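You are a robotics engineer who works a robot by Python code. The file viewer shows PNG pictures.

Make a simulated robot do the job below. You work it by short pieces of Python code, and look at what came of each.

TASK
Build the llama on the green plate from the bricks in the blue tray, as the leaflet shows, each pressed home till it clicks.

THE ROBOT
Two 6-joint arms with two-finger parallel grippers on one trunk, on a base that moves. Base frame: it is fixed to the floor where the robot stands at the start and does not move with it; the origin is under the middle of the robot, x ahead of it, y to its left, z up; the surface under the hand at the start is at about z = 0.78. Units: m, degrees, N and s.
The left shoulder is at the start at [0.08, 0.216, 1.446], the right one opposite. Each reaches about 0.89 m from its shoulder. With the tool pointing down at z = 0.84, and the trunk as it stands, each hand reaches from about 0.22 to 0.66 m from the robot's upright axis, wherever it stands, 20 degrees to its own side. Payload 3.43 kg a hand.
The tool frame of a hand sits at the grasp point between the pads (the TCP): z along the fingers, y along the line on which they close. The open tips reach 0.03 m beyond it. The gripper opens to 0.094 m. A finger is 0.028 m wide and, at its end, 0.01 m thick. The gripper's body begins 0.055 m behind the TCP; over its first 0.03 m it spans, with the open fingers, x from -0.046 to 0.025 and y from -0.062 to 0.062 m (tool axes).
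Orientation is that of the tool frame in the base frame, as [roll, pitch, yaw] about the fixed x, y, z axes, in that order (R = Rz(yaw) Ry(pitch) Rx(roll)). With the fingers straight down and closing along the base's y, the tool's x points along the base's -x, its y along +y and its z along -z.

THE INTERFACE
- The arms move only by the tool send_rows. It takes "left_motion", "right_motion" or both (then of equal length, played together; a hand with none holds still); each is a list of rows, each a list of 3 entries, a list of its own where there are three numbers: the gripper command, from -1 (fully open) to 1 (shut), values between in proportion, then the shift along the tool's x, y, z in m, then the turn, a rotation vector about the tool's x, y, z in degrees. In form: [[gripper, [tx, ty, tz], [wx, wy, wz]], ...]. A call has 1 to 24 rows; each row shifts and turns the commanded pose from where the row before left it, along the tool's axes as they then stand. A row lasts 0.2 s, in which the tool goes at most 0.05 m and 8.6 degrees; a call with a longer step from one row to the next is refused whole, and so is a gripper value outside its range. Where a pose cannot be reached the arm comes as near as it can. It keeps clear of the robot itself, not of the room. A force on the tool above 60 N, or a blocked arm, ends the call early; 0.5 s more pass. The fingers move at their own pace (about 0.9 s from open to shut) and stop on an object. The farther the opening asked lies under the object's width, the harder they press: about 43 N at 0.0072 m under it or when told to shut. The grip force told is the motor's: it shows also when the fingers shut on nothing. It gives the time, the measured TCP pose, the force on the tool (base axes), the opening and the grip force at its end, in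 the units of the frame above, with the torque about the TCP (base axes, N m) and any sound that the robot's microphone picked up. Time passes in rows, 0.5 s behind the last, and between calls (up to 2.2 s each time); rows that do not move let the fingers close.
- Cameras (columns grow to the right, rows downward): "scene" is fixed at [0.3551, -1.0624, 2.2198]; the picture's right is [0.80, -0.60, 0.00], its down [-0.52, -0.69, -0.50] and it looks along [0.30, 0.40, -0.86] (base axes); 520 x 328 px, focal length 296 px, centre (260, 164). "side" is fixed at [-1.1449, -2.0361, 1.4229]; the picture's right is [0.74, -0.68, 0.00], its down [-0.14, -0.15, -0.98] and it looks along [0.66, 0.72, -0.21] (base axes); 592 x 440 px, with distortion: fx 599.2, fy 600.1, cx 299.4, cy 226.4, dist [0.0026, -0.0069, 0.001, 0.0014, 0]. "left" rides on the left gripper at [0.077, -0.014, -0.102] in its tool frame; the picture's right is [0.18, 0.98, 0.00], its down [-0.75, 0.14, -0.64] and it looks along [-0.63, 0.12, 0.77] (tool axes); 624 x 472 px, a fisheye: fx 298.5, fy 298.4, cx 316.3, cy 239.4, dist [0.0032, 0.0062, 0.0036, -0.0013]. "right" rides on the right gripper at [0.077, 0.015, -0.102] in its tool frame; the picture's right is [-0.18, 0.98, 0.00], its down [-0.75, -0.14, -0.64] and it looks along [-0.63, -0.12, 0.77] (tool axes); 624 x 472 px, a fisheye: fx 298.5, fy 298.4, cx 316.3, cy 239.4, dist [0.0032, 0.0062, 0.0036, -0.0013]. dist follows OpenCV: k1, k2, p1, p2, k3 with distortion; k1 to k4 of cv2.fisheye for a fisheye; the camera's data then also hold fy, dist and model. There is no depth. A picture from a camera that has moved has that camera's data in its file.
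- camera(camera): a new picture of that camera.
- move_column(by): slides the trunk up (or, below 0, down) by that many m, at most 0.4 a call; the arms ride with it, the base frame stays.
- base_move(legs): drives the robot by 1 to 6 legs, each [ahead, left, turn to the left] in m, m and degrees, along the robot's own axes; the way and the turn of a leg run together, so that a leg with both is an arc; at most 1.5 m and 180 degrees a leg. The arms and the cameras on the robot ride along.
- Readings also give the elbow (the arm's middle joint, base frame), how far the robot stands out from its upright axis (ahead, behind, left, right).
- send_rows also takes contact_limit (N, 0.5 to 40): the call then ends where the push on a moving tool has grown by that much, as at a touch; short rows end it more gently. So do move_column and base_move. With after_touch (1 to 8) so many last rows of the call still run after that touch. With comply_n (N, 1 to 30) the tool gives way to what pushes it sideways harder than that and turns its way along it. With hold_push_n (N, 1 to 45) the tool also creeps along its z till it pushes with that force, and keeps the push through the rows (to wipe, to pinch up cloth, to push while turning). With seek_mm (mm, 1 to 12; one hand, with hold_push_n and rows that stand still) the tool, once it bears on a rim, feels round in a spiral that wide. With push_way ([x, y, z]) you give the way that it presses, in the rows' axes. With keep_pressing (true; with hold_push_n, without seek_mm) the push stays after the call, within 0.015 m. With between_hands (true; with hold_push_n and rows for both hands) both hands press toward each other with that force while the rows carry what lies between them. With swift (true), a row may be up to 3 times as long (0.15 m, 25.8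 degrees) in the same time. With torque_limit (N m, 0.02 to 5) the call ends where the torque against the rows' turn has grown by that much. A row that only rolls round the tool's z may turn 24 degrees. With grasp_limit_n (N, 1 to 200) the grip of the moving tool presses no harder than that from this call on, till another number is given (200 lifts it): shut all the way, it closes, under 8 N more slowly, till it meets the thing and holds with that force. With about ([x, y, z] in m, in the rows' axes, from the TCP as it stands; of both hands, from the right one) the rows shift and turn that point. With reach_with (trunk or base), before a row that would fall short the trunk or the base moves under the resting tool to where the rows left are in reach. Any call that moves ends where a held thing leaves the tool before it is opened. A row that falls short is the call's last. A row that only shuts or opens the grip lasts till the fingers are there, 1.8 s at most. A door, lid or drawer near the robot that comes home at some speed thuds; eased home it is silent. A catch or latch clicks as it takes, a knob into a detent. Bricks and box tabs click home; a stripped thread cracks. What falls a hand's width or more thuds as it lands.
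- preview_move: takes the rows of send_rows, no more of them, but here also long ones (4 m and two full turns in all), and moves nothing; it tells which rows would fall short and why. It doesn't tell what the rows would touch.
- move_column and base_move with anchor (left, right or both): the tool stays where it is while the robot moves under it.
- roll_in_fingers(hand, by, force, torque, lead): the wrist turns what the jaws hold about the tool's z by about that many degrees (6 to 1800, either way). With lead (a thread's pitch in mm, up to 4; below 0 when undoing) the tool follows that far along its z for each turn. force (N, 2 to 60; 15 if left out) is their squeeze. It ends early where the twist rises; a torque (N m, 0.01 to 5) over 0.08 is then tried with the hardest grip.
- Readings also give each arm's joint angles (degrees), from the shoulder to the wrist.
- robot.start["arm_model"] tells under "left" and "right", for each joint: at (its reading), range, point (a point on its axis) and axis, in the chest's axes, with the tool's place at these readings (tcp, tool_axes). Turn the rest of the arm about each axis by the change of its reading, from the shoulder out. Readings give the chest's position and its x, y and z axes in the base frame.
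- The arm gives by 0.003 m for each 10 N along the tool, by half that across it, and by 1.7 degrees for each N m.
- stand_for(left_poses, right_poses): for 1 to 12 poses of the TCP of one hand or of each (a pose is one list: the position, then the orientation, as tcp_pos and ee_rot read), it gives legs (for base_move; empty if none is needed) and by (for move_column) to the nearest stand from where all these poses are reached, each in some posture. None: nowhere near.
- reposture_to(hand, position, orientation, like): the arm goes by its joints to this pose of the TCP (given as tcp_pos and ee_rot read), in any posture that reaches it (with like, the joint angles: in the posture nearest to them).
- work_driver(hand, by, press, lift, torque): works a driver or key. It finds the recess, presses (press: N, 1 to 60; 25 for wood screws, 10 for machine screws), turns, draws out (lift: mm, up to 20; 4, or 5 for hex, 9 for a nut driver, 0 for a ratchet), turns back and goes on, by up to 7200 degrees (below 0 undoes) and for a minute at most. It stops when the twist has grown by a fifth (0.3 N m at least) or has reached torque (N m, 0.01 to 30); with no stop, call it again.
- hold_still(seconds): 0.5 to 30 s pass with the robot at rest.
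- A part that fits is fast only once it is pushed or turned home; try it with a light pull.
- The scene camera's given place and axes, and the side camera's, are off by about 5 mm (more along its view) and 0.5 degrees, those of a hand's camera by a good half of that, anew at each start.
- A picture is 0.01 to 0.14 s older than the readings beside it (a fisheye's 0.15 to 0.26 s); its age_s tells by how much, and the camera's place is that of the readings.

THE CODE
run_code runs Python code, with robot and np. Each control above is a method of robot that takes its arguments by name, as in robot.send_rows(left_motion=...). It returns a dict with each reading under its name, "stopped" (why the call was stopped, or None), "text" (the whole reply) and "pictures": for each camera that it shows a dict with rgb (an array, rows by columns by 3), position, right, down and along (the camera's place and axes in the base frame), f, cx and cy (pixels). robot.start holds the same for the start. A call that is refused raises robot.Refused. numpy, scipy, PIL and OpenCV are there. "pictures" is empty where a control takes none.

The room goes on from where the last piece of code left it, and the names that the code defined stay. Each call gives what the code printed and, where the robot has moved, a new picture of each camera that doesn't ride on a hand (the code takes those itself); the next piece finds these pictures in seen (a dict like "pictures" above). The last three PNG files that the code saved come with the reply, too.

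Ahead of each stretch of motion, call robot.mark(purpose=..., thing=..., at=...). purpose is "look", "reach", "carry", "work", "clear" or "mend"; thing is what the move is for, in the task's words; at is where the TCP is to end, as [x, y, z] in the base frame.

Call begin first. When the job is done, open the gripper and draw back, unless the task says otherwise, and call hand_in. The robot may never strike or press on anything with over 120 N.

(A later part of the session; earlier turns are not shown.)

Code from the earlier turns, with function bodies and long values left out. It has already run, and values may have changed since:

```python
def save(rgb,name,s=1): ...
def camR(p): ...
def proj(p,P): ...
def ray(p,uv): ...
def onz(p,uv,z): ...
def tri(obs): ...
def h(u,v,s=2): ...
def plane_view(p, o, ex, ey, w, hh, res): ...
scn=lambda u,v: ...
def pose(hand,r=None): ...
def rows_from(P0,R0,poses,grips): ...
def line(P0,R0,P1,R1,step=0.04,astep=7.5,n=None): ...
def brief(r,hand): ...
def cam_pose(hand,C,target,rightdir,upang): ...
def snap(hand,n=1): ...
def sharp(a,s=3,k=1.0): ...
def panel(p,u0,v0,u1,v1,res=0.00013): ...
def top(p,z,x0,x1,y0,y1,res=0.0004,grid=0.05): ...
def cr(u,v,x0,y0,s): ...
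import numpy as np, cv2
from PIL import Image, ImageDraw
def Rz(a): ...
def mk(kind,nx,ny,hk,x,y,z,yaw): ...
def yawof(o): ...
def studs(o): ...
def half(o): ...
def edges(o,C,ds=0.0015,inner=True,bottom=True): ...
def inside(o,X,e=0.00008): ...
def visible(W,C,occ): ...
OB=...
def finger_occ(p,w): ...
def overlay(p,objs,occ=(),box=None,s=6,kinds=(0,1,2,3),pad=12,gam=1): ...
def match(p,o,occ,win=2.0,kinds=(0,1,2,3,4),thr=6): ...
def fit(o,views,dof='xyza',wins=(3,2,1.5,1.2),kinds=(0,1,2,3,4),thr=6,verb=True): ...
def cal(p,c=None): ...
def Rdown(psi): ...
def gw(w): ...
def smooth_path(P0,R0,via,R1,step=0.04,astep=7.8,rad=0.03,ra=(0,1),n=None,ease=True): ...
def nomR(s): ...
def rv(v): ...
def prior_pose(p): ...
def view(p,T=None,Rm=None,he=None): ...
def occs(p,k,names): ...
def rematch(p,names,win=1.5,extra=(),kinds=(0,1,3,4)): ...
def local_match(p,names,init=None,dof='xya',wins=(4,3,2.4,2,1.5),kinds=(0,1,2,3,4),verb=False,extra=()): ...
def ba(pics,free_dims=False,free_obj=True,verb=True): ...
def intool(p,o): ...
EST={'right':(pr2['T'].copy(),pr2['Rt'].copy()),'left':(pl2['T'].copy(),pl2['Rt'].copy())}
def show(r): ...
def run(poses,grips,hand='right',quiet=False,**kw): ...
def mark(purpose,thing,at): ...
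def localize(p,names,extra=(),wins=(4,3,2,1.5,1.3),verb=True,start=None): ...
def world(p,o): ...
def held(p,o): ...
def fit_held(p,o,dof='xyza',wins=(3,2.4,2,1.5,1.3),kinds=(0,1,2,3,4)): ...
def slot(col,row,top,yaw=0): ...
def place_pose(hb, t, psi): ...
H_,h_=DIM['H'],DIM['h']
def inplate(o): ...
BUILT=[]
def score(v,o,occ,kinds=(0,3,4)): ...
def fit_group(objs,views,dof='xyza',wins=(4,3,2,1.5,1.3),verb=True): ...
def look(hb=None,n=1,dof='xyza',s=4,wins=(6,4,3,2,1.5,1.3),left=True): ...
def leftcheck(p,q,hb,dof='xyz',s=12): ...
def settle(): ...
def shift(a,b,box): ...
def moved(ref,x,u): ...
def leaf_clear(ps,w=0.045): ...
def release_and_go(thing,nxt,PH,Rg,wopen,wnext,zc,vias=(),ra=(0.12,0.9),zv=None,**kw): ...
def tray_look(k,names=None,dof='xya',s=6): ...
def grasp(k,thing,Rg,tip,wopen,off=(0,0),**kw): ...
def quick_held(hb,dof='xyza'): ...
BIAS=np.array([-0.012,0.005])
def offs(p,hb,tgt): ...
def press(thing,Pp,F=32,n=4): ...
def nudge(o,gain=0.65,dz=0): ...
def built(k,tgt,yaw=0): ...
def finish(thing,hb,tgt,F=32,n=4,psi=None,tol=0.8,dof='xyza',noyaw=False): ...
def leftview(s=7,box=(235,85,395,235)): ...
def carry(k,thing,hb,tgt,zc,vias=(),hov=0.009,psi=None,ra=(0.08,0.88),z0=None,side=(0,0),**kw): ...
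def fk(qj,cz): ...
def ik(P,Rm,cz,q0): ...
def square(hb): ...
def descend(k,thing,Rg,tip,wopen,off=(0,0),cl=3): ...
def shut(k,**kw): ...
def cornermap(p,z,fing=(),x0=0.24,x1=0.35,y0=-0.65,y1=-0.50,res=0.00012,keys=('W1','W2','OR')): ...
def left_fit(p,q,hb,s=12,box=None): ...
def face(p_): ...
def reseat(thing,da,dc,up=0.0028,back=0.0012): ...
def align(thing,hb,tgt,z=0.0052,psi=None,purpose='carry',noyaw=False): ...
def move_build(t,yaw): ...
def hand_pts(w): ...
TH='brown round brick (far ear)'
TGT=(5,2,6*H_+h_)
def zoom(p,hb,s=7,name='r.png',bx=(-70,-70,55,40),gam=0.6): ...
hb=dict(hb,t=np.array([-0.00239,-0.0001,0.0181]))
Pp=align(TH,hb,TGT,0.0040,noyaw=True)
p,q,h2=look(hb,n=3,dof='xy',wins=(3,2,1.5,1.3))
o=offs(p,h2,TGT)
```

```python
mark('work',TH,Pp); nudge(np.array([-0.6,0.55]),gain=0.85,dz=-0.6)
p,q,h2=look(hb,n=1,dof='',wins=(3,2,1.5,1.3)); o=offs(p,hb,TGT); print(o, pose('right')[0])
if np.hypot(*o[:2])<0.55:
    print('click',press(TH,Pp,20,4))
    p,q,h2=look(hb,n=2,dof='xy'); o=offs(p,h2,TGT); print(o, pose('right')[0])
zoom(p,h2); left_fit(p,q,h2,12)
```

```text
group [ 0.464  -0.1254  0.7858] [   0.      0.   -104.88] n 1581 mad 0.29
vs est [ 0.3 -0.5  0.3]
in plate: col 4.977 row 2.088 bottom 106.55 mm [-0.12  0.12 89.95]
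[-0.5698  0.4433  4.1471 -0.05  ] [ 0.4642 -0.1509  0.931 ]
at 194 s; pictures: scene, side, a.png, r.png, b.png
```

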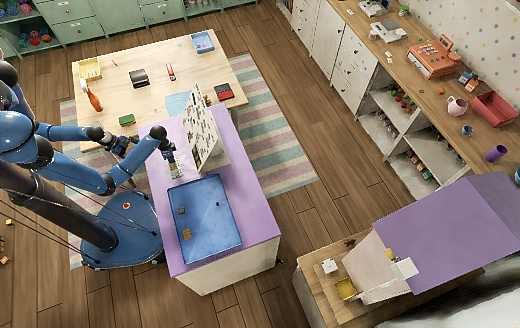

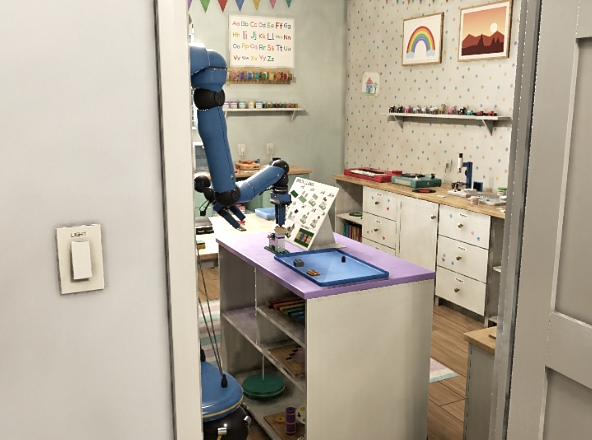

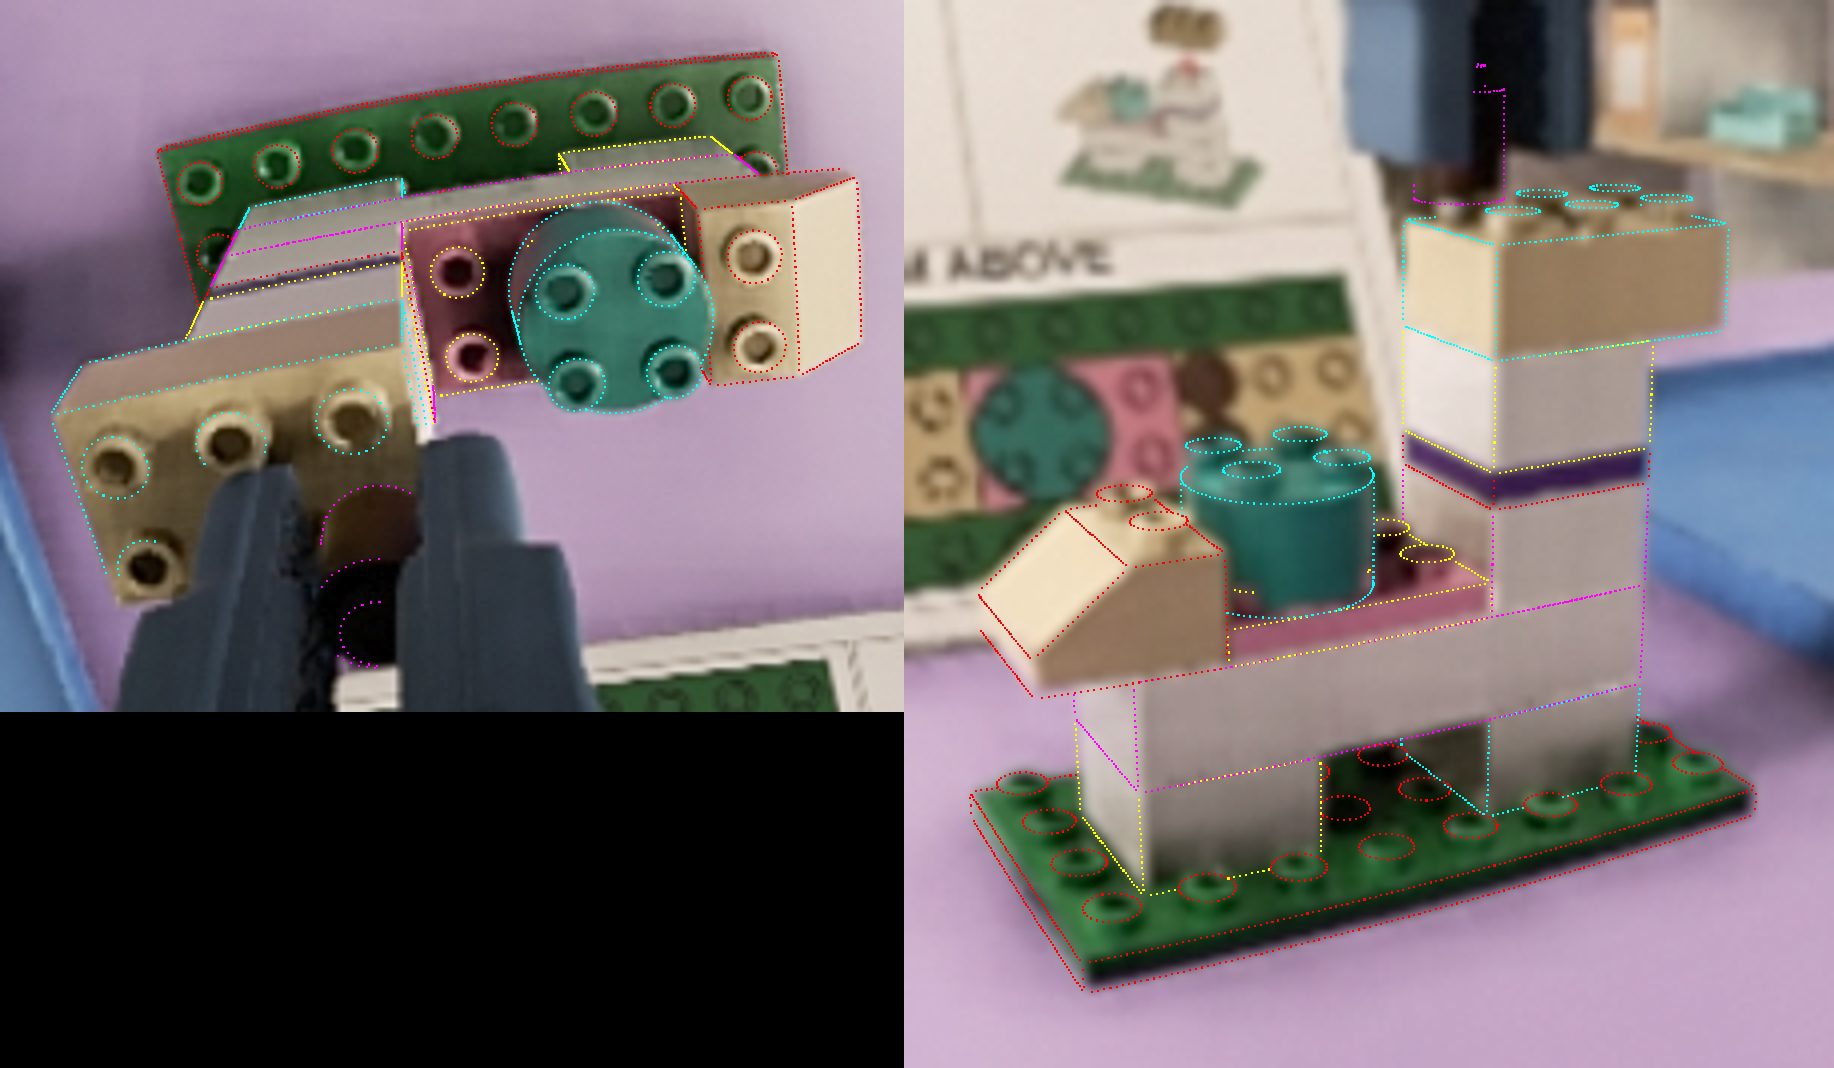

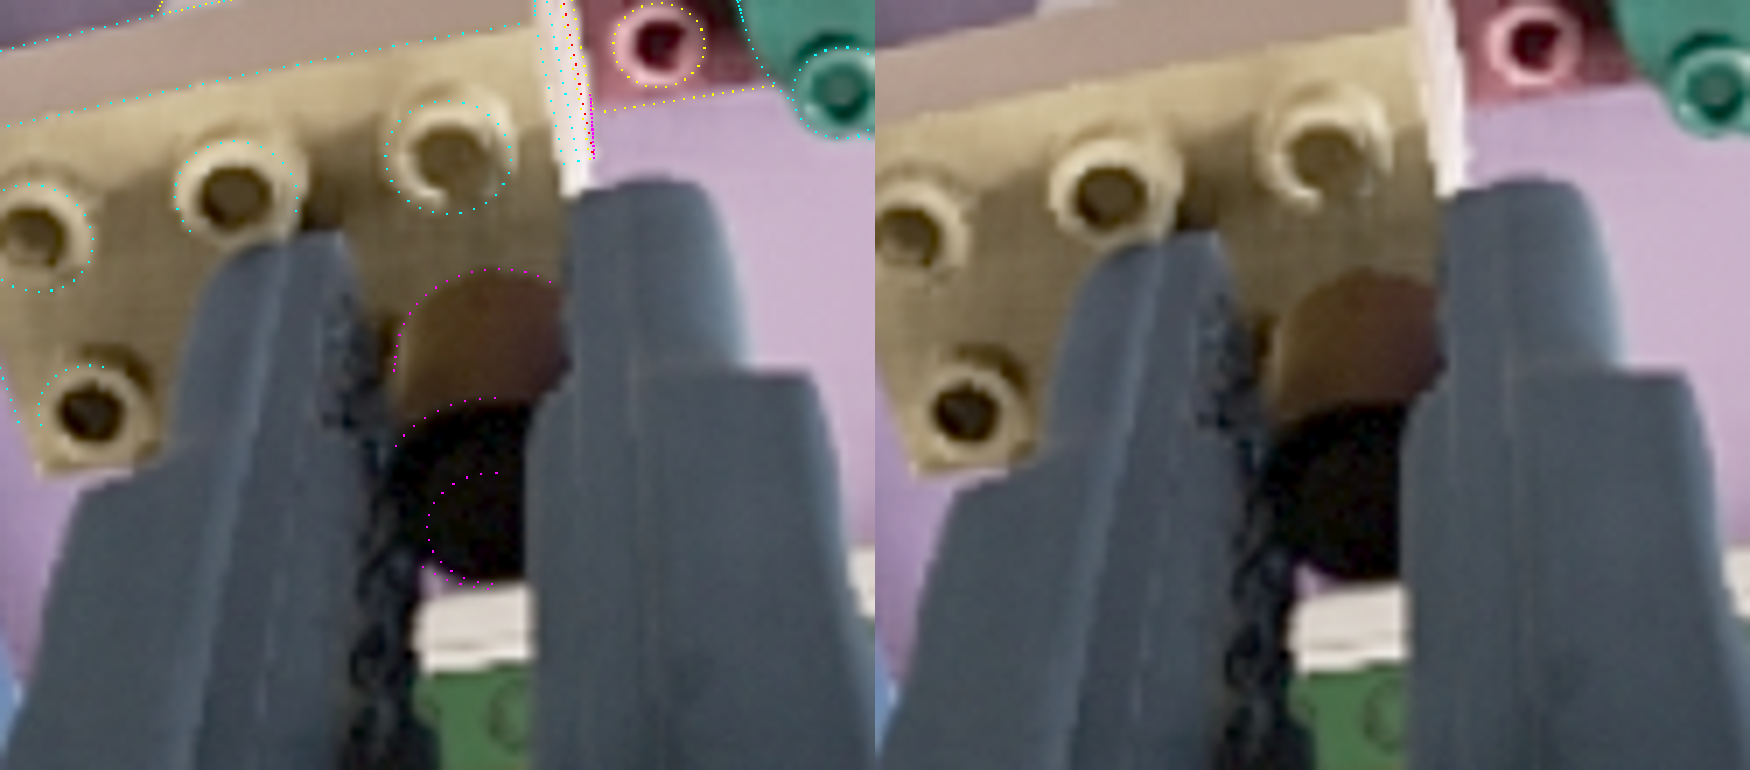

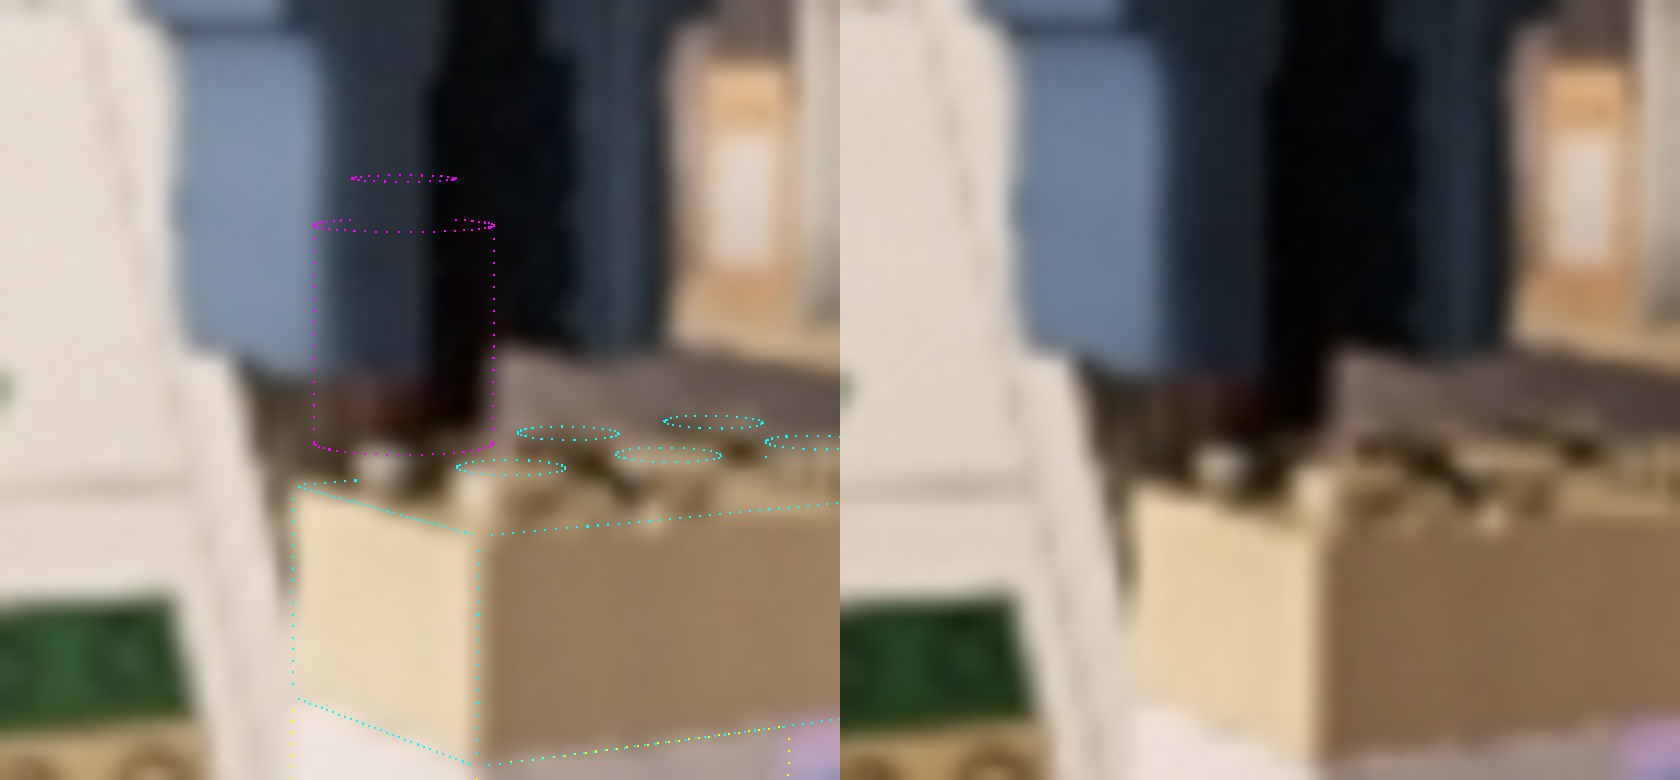

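```python
p,q,h2=look(hb,n=3,dof='',wins=(3,2,1.5,1.3)); o=offs(p,hb,TGT); print(o, pose('right')[0])
zoom(p,h2); left_fit(p,q,h2,12)
```

```text
group [ 0.4641 -0.1256  0.786 ] [   0.      0.   -104.84] n 1580 mad 0.3
vs est [ 0.1 -0.3  0. ]
in plate: col 4.977 row 2.087 bottom 106.56 mm [-0.13  0.12 89.93]
[-0.5818  0.4375  4.1588 -0.07  ] [ 0.4642 -0.1509  0.931 ]
at 194 s; pictures: a.png, r.png, b.png
```

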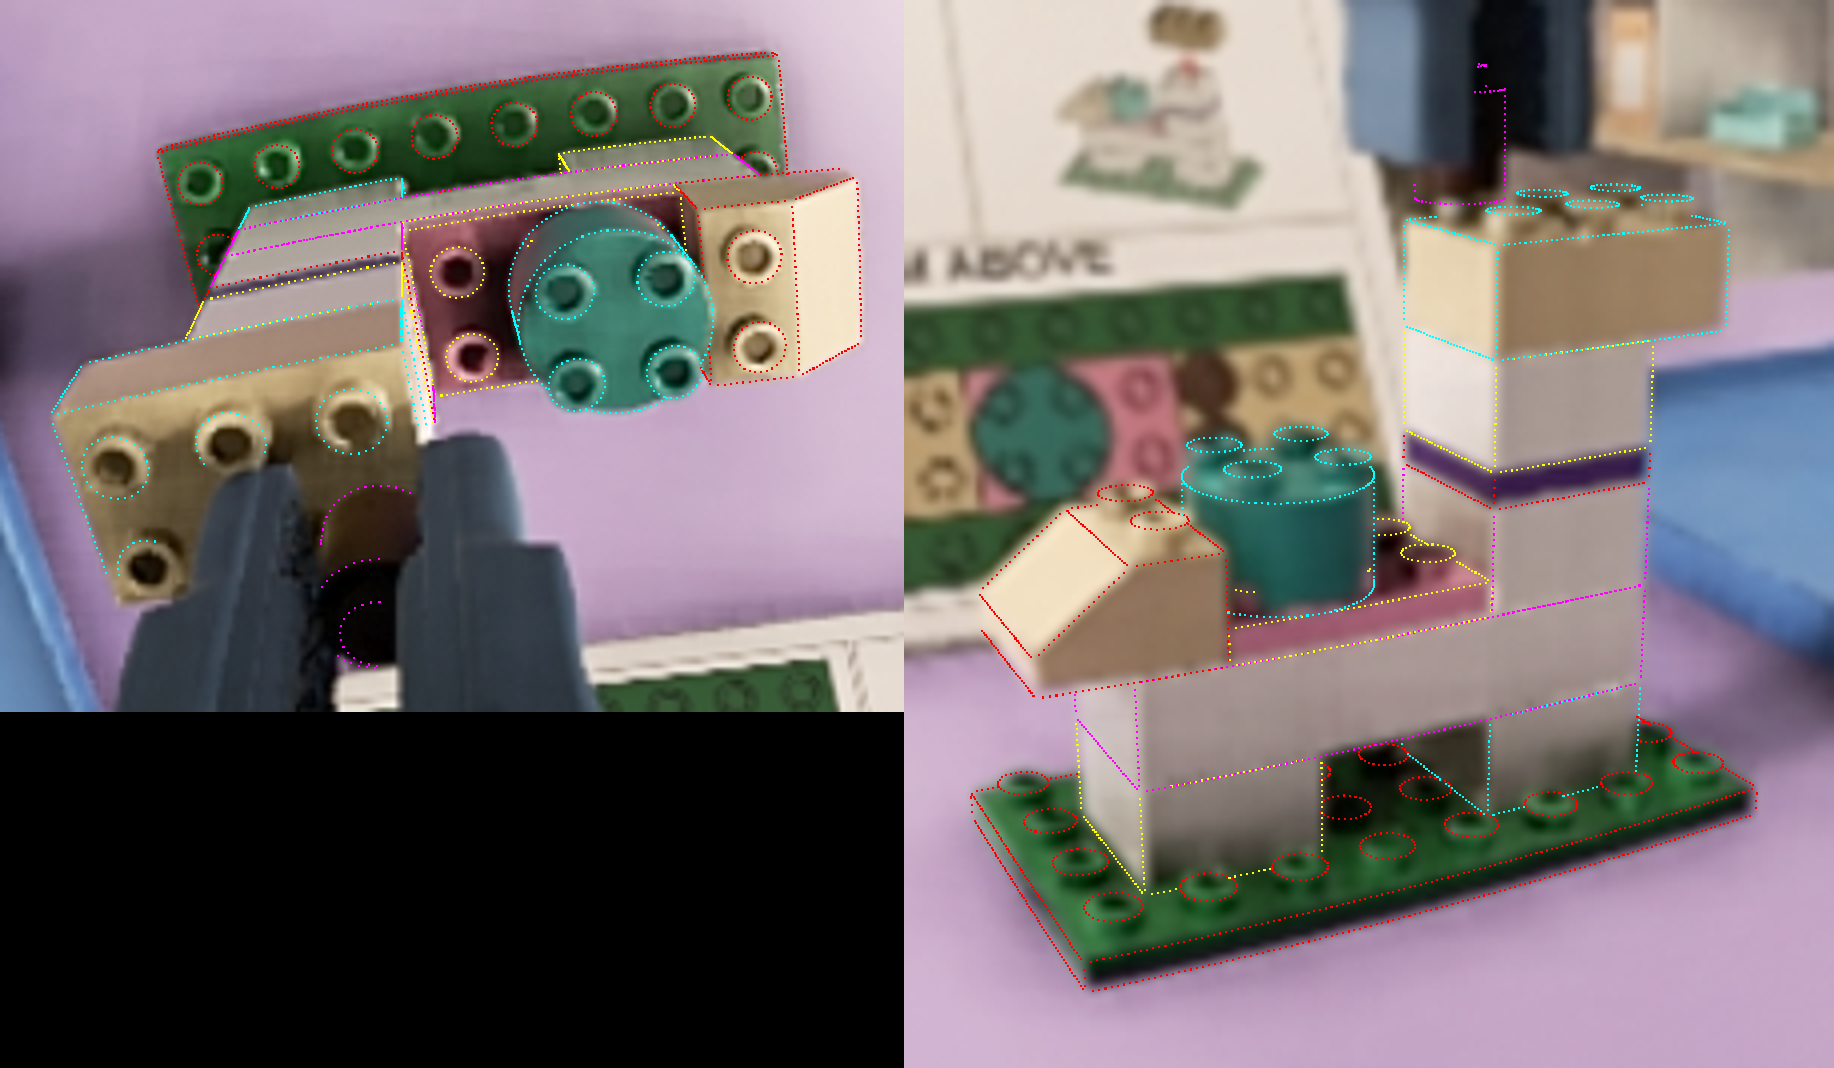

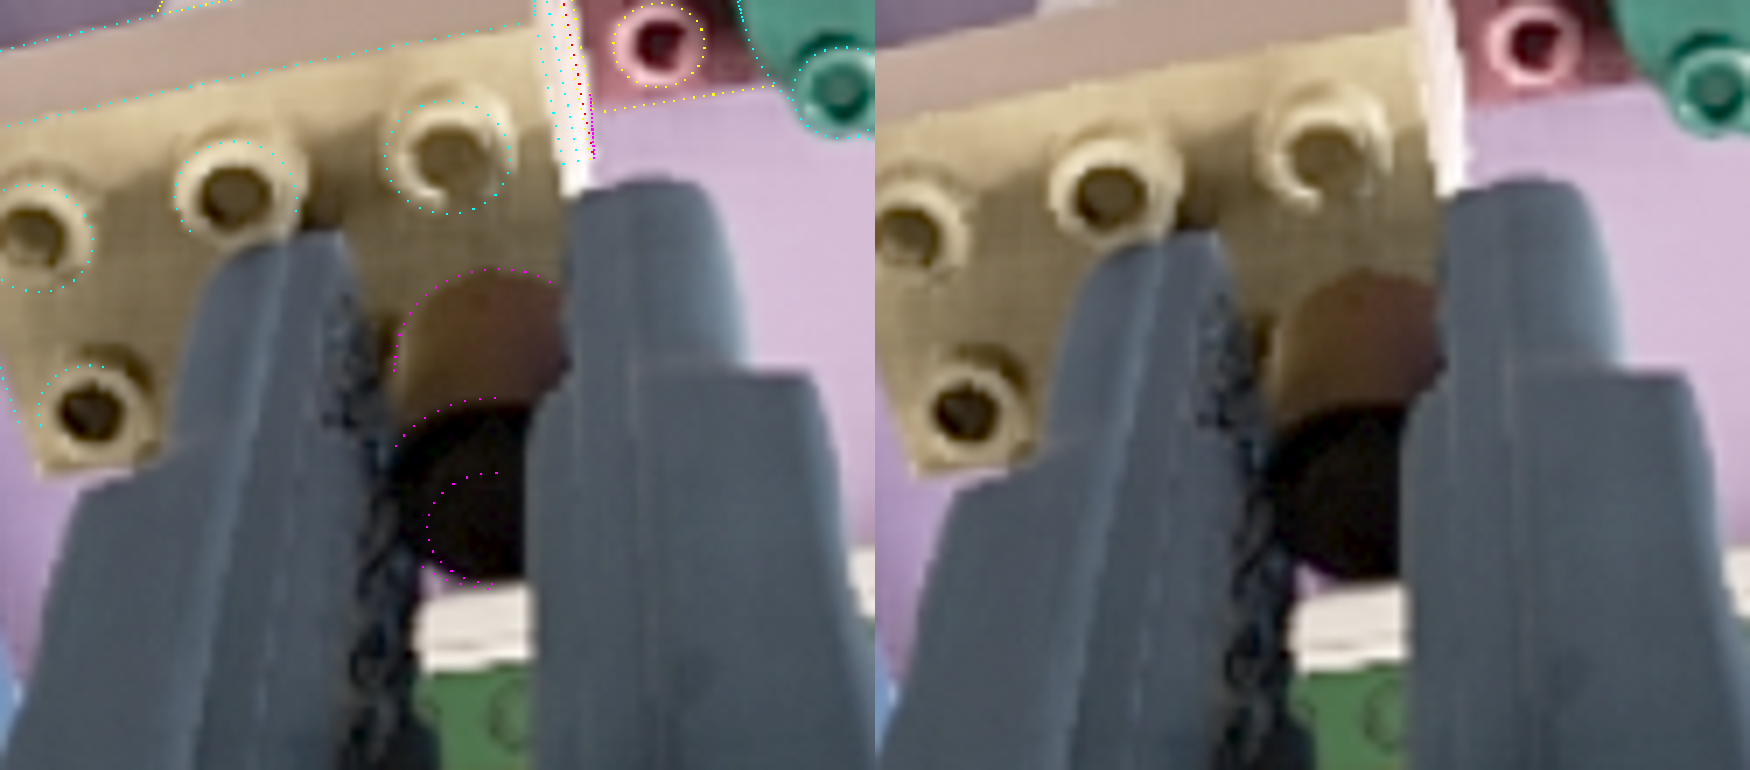

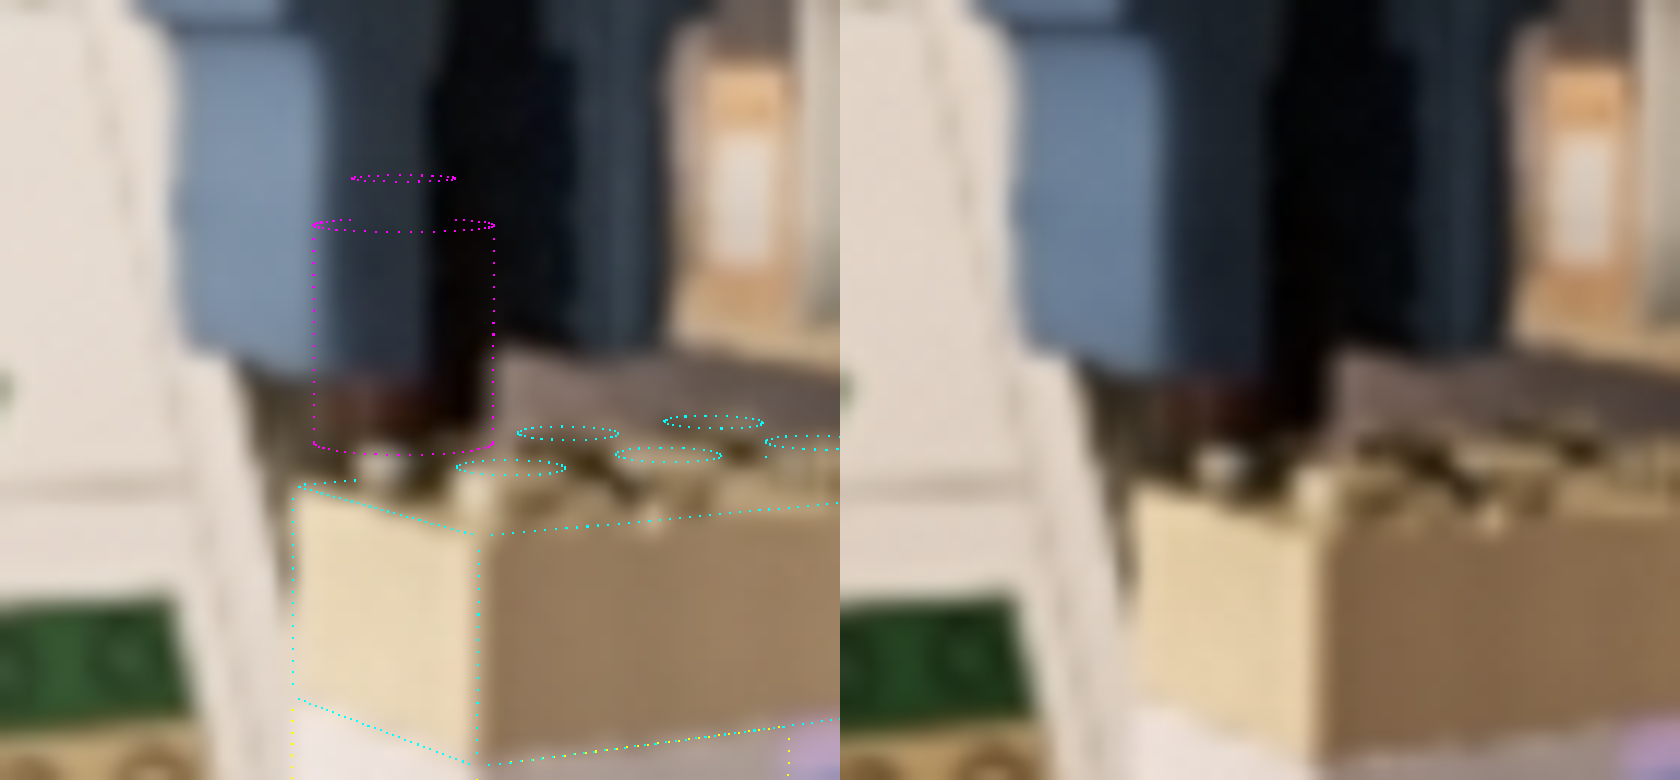

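```python
print('click',press(TH,Pp,20,4))
p,q,h2=look(hb,n=2,dof='xy'); o=offs(p,h2,TGT); print(o, pose('right')[0])
zoom(p,h2); left_fit(p,q,h2,12)
```

```text
t: 194.6 | tcp_pos: [0.4653, -0.1502, 0.9256] | ee_rot: [-179.8, 0.2, 165.0] | wrist_force: [-0.7, -1.5, 18.1] | mean force: [-0.74, -0.87, 9.95] | wrist_torque: [-0.09, 0.08, 0.01] | width: 0.0144 | grasp_force: 42.7 | joint angles: [-9.8, 6.7, 0.0, 100.7, -0.2, -107.4, 24.6] | heard: click | stopped: None
t: 195.5 | tcp_pos: [0.4652, -0.1501, 0.9258] | ee_rot: [-179.7, -0.2, 165.1] | wrist_force: [1.3, -0.8, 0.7] | mean force: [-0.16, -0.82, 6.44] | wrist_torque: [-0.04, -0.07, 0.02] | width: 0.0144 | grasp_force: 43.4 | joint angles: [-9.8, 6.5, 0.0, 101.1, -0.1, -107.8, 24.7] | stopped: None
click True
held mm [-2.3  -0.06 18.1 ] rot [0. 0. 0.]
group [ 0.4645 -0.1248  0.7876] [   0.      0.   -104.48] n 1527 mad 0.35
vs est [ 0.   0.3 -2.6]
in plate: col 5.015 row 2.075 bottom 100.70 mm [-0.29  0.15 89.59]
[ 0.0317  0.2417 -1.7029 -0.41  ] [ 0.4652 -0.1501  0.9258]
at 196 s; pictures: scene, side, a.png, r.png, b.png
```

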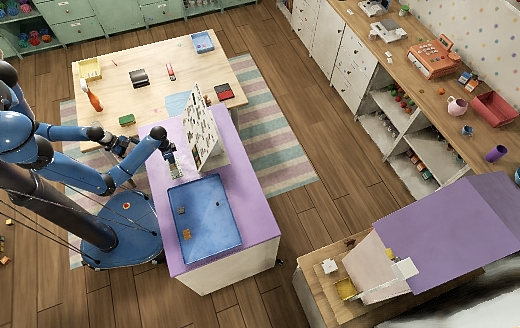

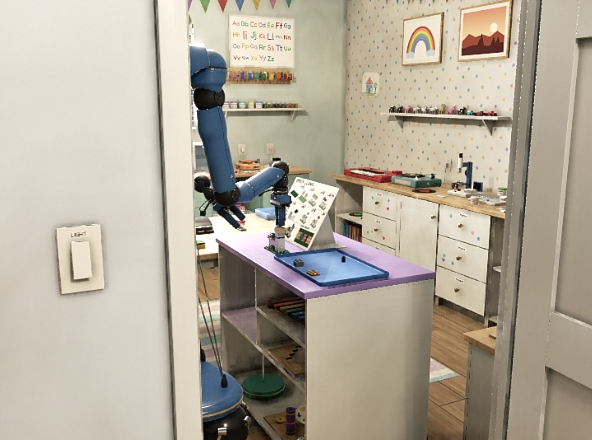

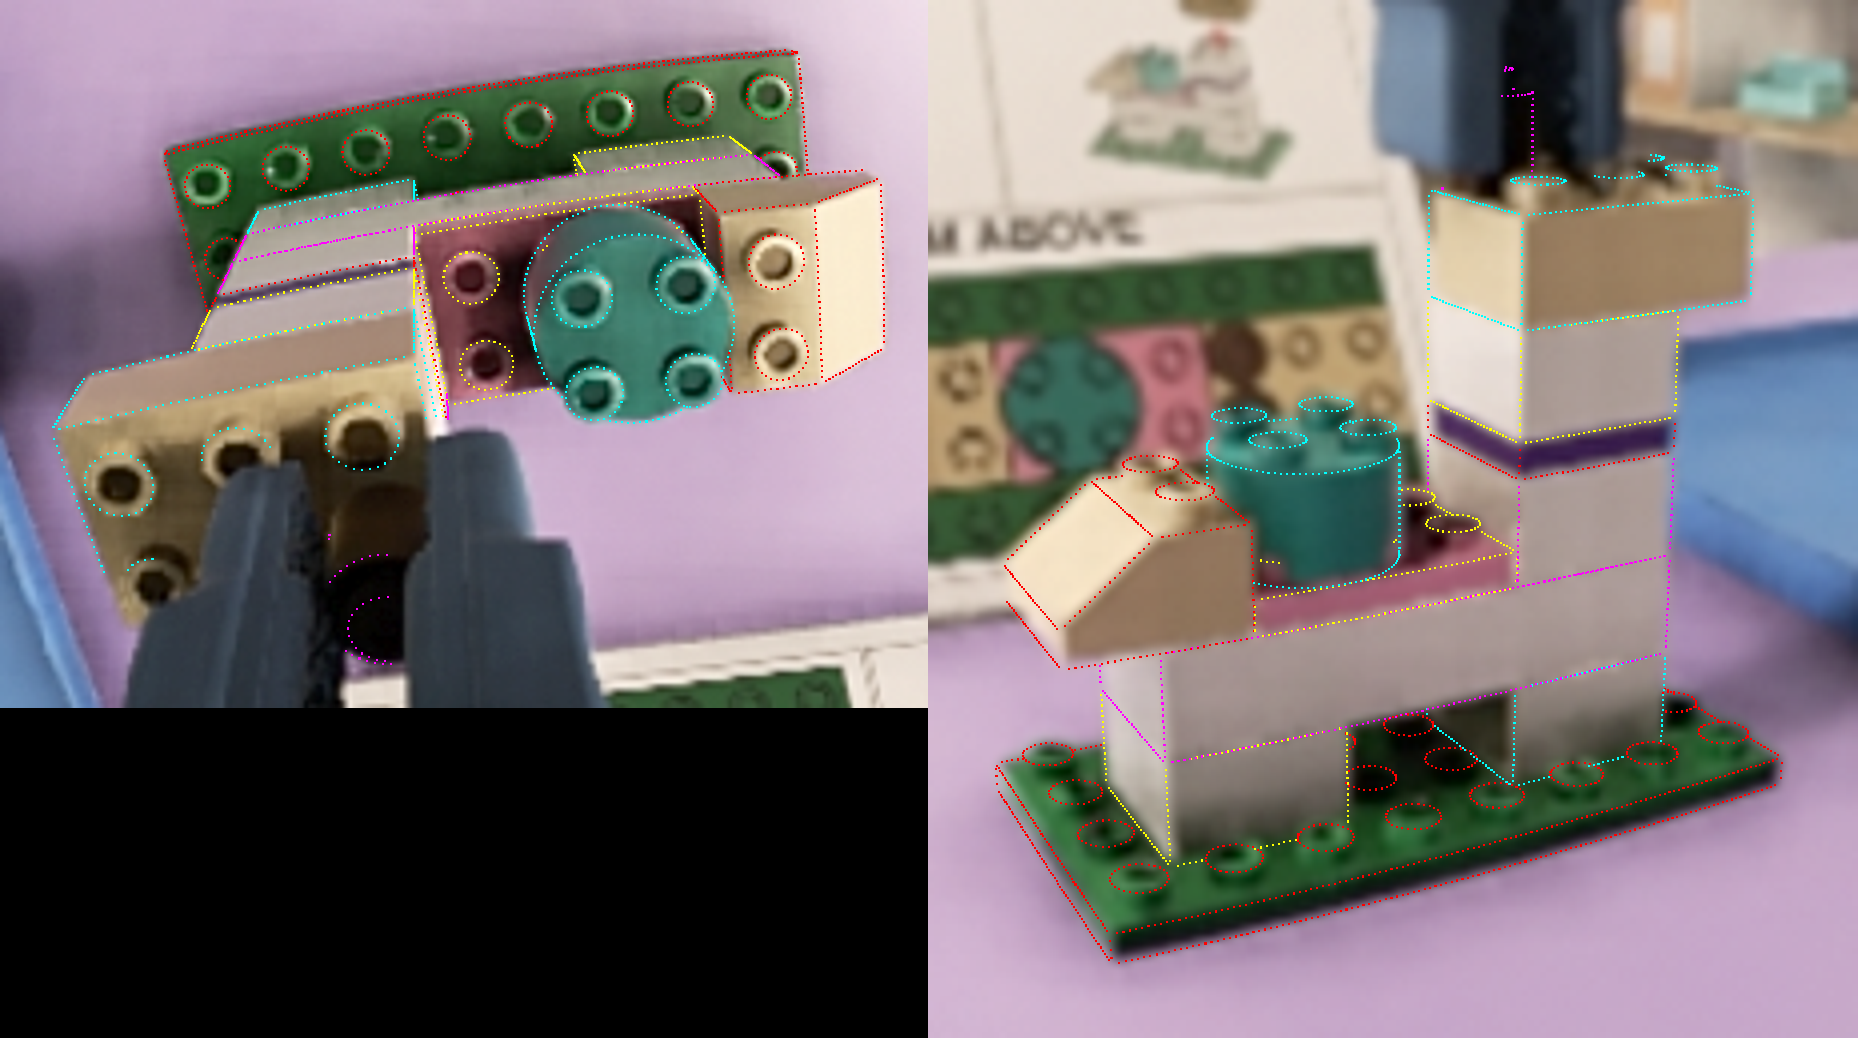

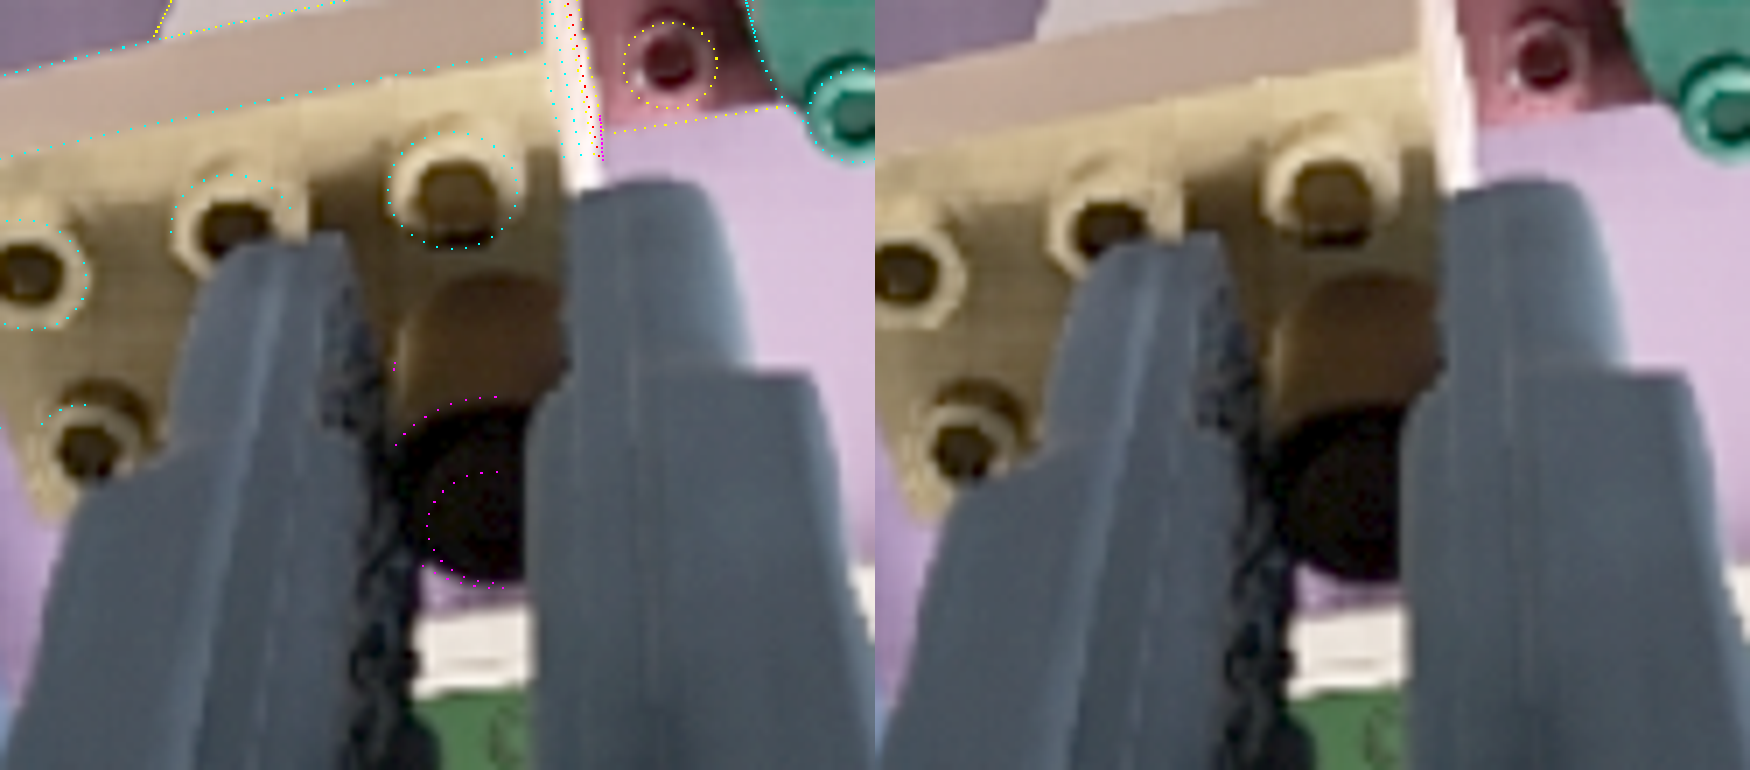

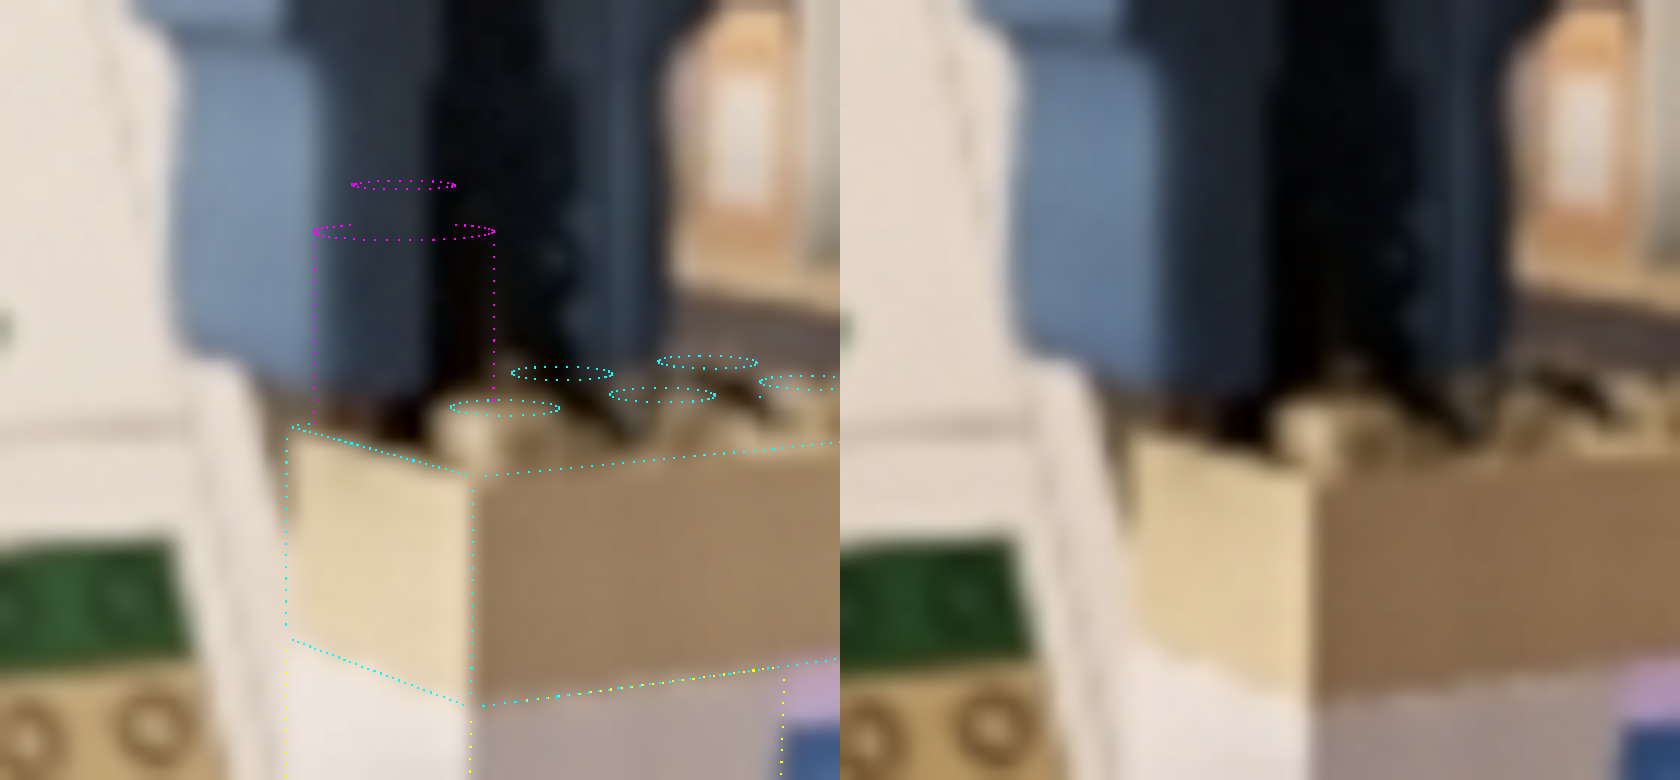

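```python
built('E2',TGT); BIAS[0]=0.014; BIAS[1]=0.072
EST['right']=(EST['right'][0]+[0,0,0.0018],EST['right'][1])
Rg=Rdown(-15); PH=np.r_[OB['E1']['t'][:2],0.847]-Rg@[-0.0045,0,0]
P0,R0=EST['right']
for zc in (0.962,0.972):
    ps=smooth_path(P0,R0,[np.r_[P0[:2],zc],np.array([0.478,-0.225,0.958]),np.r_[PH[:2],0.885],PH],Rg,rad=0.03,ra=(0.12,0.9))
    print(zc,len(ps),leaf_clear(ps)); print(np.array([(P-P0)*1e3 for P,_ in ps]).round(1))
    print(robot.preview_move(right_motion=rows_from(P0,R0,ps,[0]*len(ps)))['text'][:300])
```

```text
0.962 12 0.084
[[   0.     0.    12.5]
 [   2.3  -13.5   34.3]
 [   8.6  -50.5   34.3]
 [  15.7  -87.    28.5]
 [  23.9 -122.3   17.9]
 [  32.3 -157.3    6.6]
 [  40.6 -192.3   -4.6]
 [  48.9 -227.3  -15.9]
 [  57.2 -262.4  -27.1]
 [  65.1 -295.5  -42.5]
 [  66.8 -302.5  -66.7]
 [  66.8 -302.5  -78. ]]
every row is in reach
0.972 12 0.084
[[   0.     0.    12.9]
 [   1.3   -7.8   40. ]
 [   7.6  -45.    38.6]
 [  14.6  -81.8   30.3]
 [  22.9 -117.7   19.3]
 [  31.3 -153.4    7.9]
 [  39.8 -189.1   -3.6]
 [  48.3 -224.7  -15. ]
 [  56.8 -260.4  -26.5]
 [  64.9 -294.5  -41.6]
 [  66.8 -302.5  -66.4]
 [  66.8 -302.5  -78. ]]
every row is in reach
at 196 s; pictures: scene, side
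```

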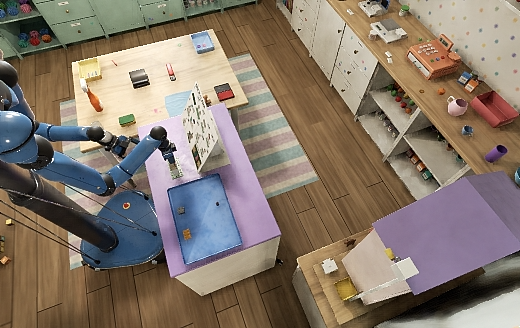

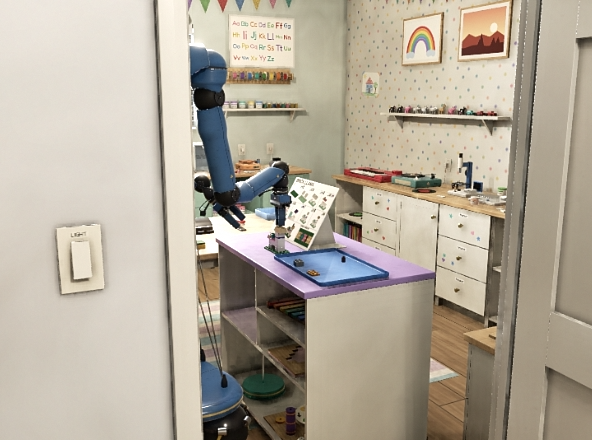

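```python
TH2='brown round brick (near ear)'
release_and_go(TH,TH2,PH,Rg,0.026,0.026,0.972,vias=[np.array([0.478,-0.225,0.958])],zv=0.885)
TH=TH2
pt=tray_look('E1',None,dof='xy')
q=leftview(6,(225,85,395,255))
```

```text
rows 12 leaflet clearance 0.084
t: 199.6 | tcp_pos: [0.53, -0.4526, 0.8479] | ee_rot: [-179.9, 0.1, 164.5] | wrist_force: [0.4, 0.9, -0.2] | mean force: [-0.13, 0.11, 0.05] | wrist_torque: [0.0, 0.03, 0.01] | width: 0.0263 | grasp_force: 0.1 | joint angles: [27.7, 26.8, 0.0, 58.0, -0.1, -84.6, -12.3] | stopped: None
['E1']
loc right [ 0.5301 -0.4533  0.8482] [-179.89    0.13  164.57] vs read [-0.6 -0.7  0.4] [-0.01  0.   -0.  ] vs est [-1.9 -1.   1.2] n 77 mad 0.33
t [ 0.5364 -0.4534  0.8022] rpy [   0.     0.  -144.9] n 73 mad 0.27
moved mm [0.  0.1 0. ] in tool [-6.   1.7 46. ]
at 200 s; pictures: scene, side, a.png, l.png
```

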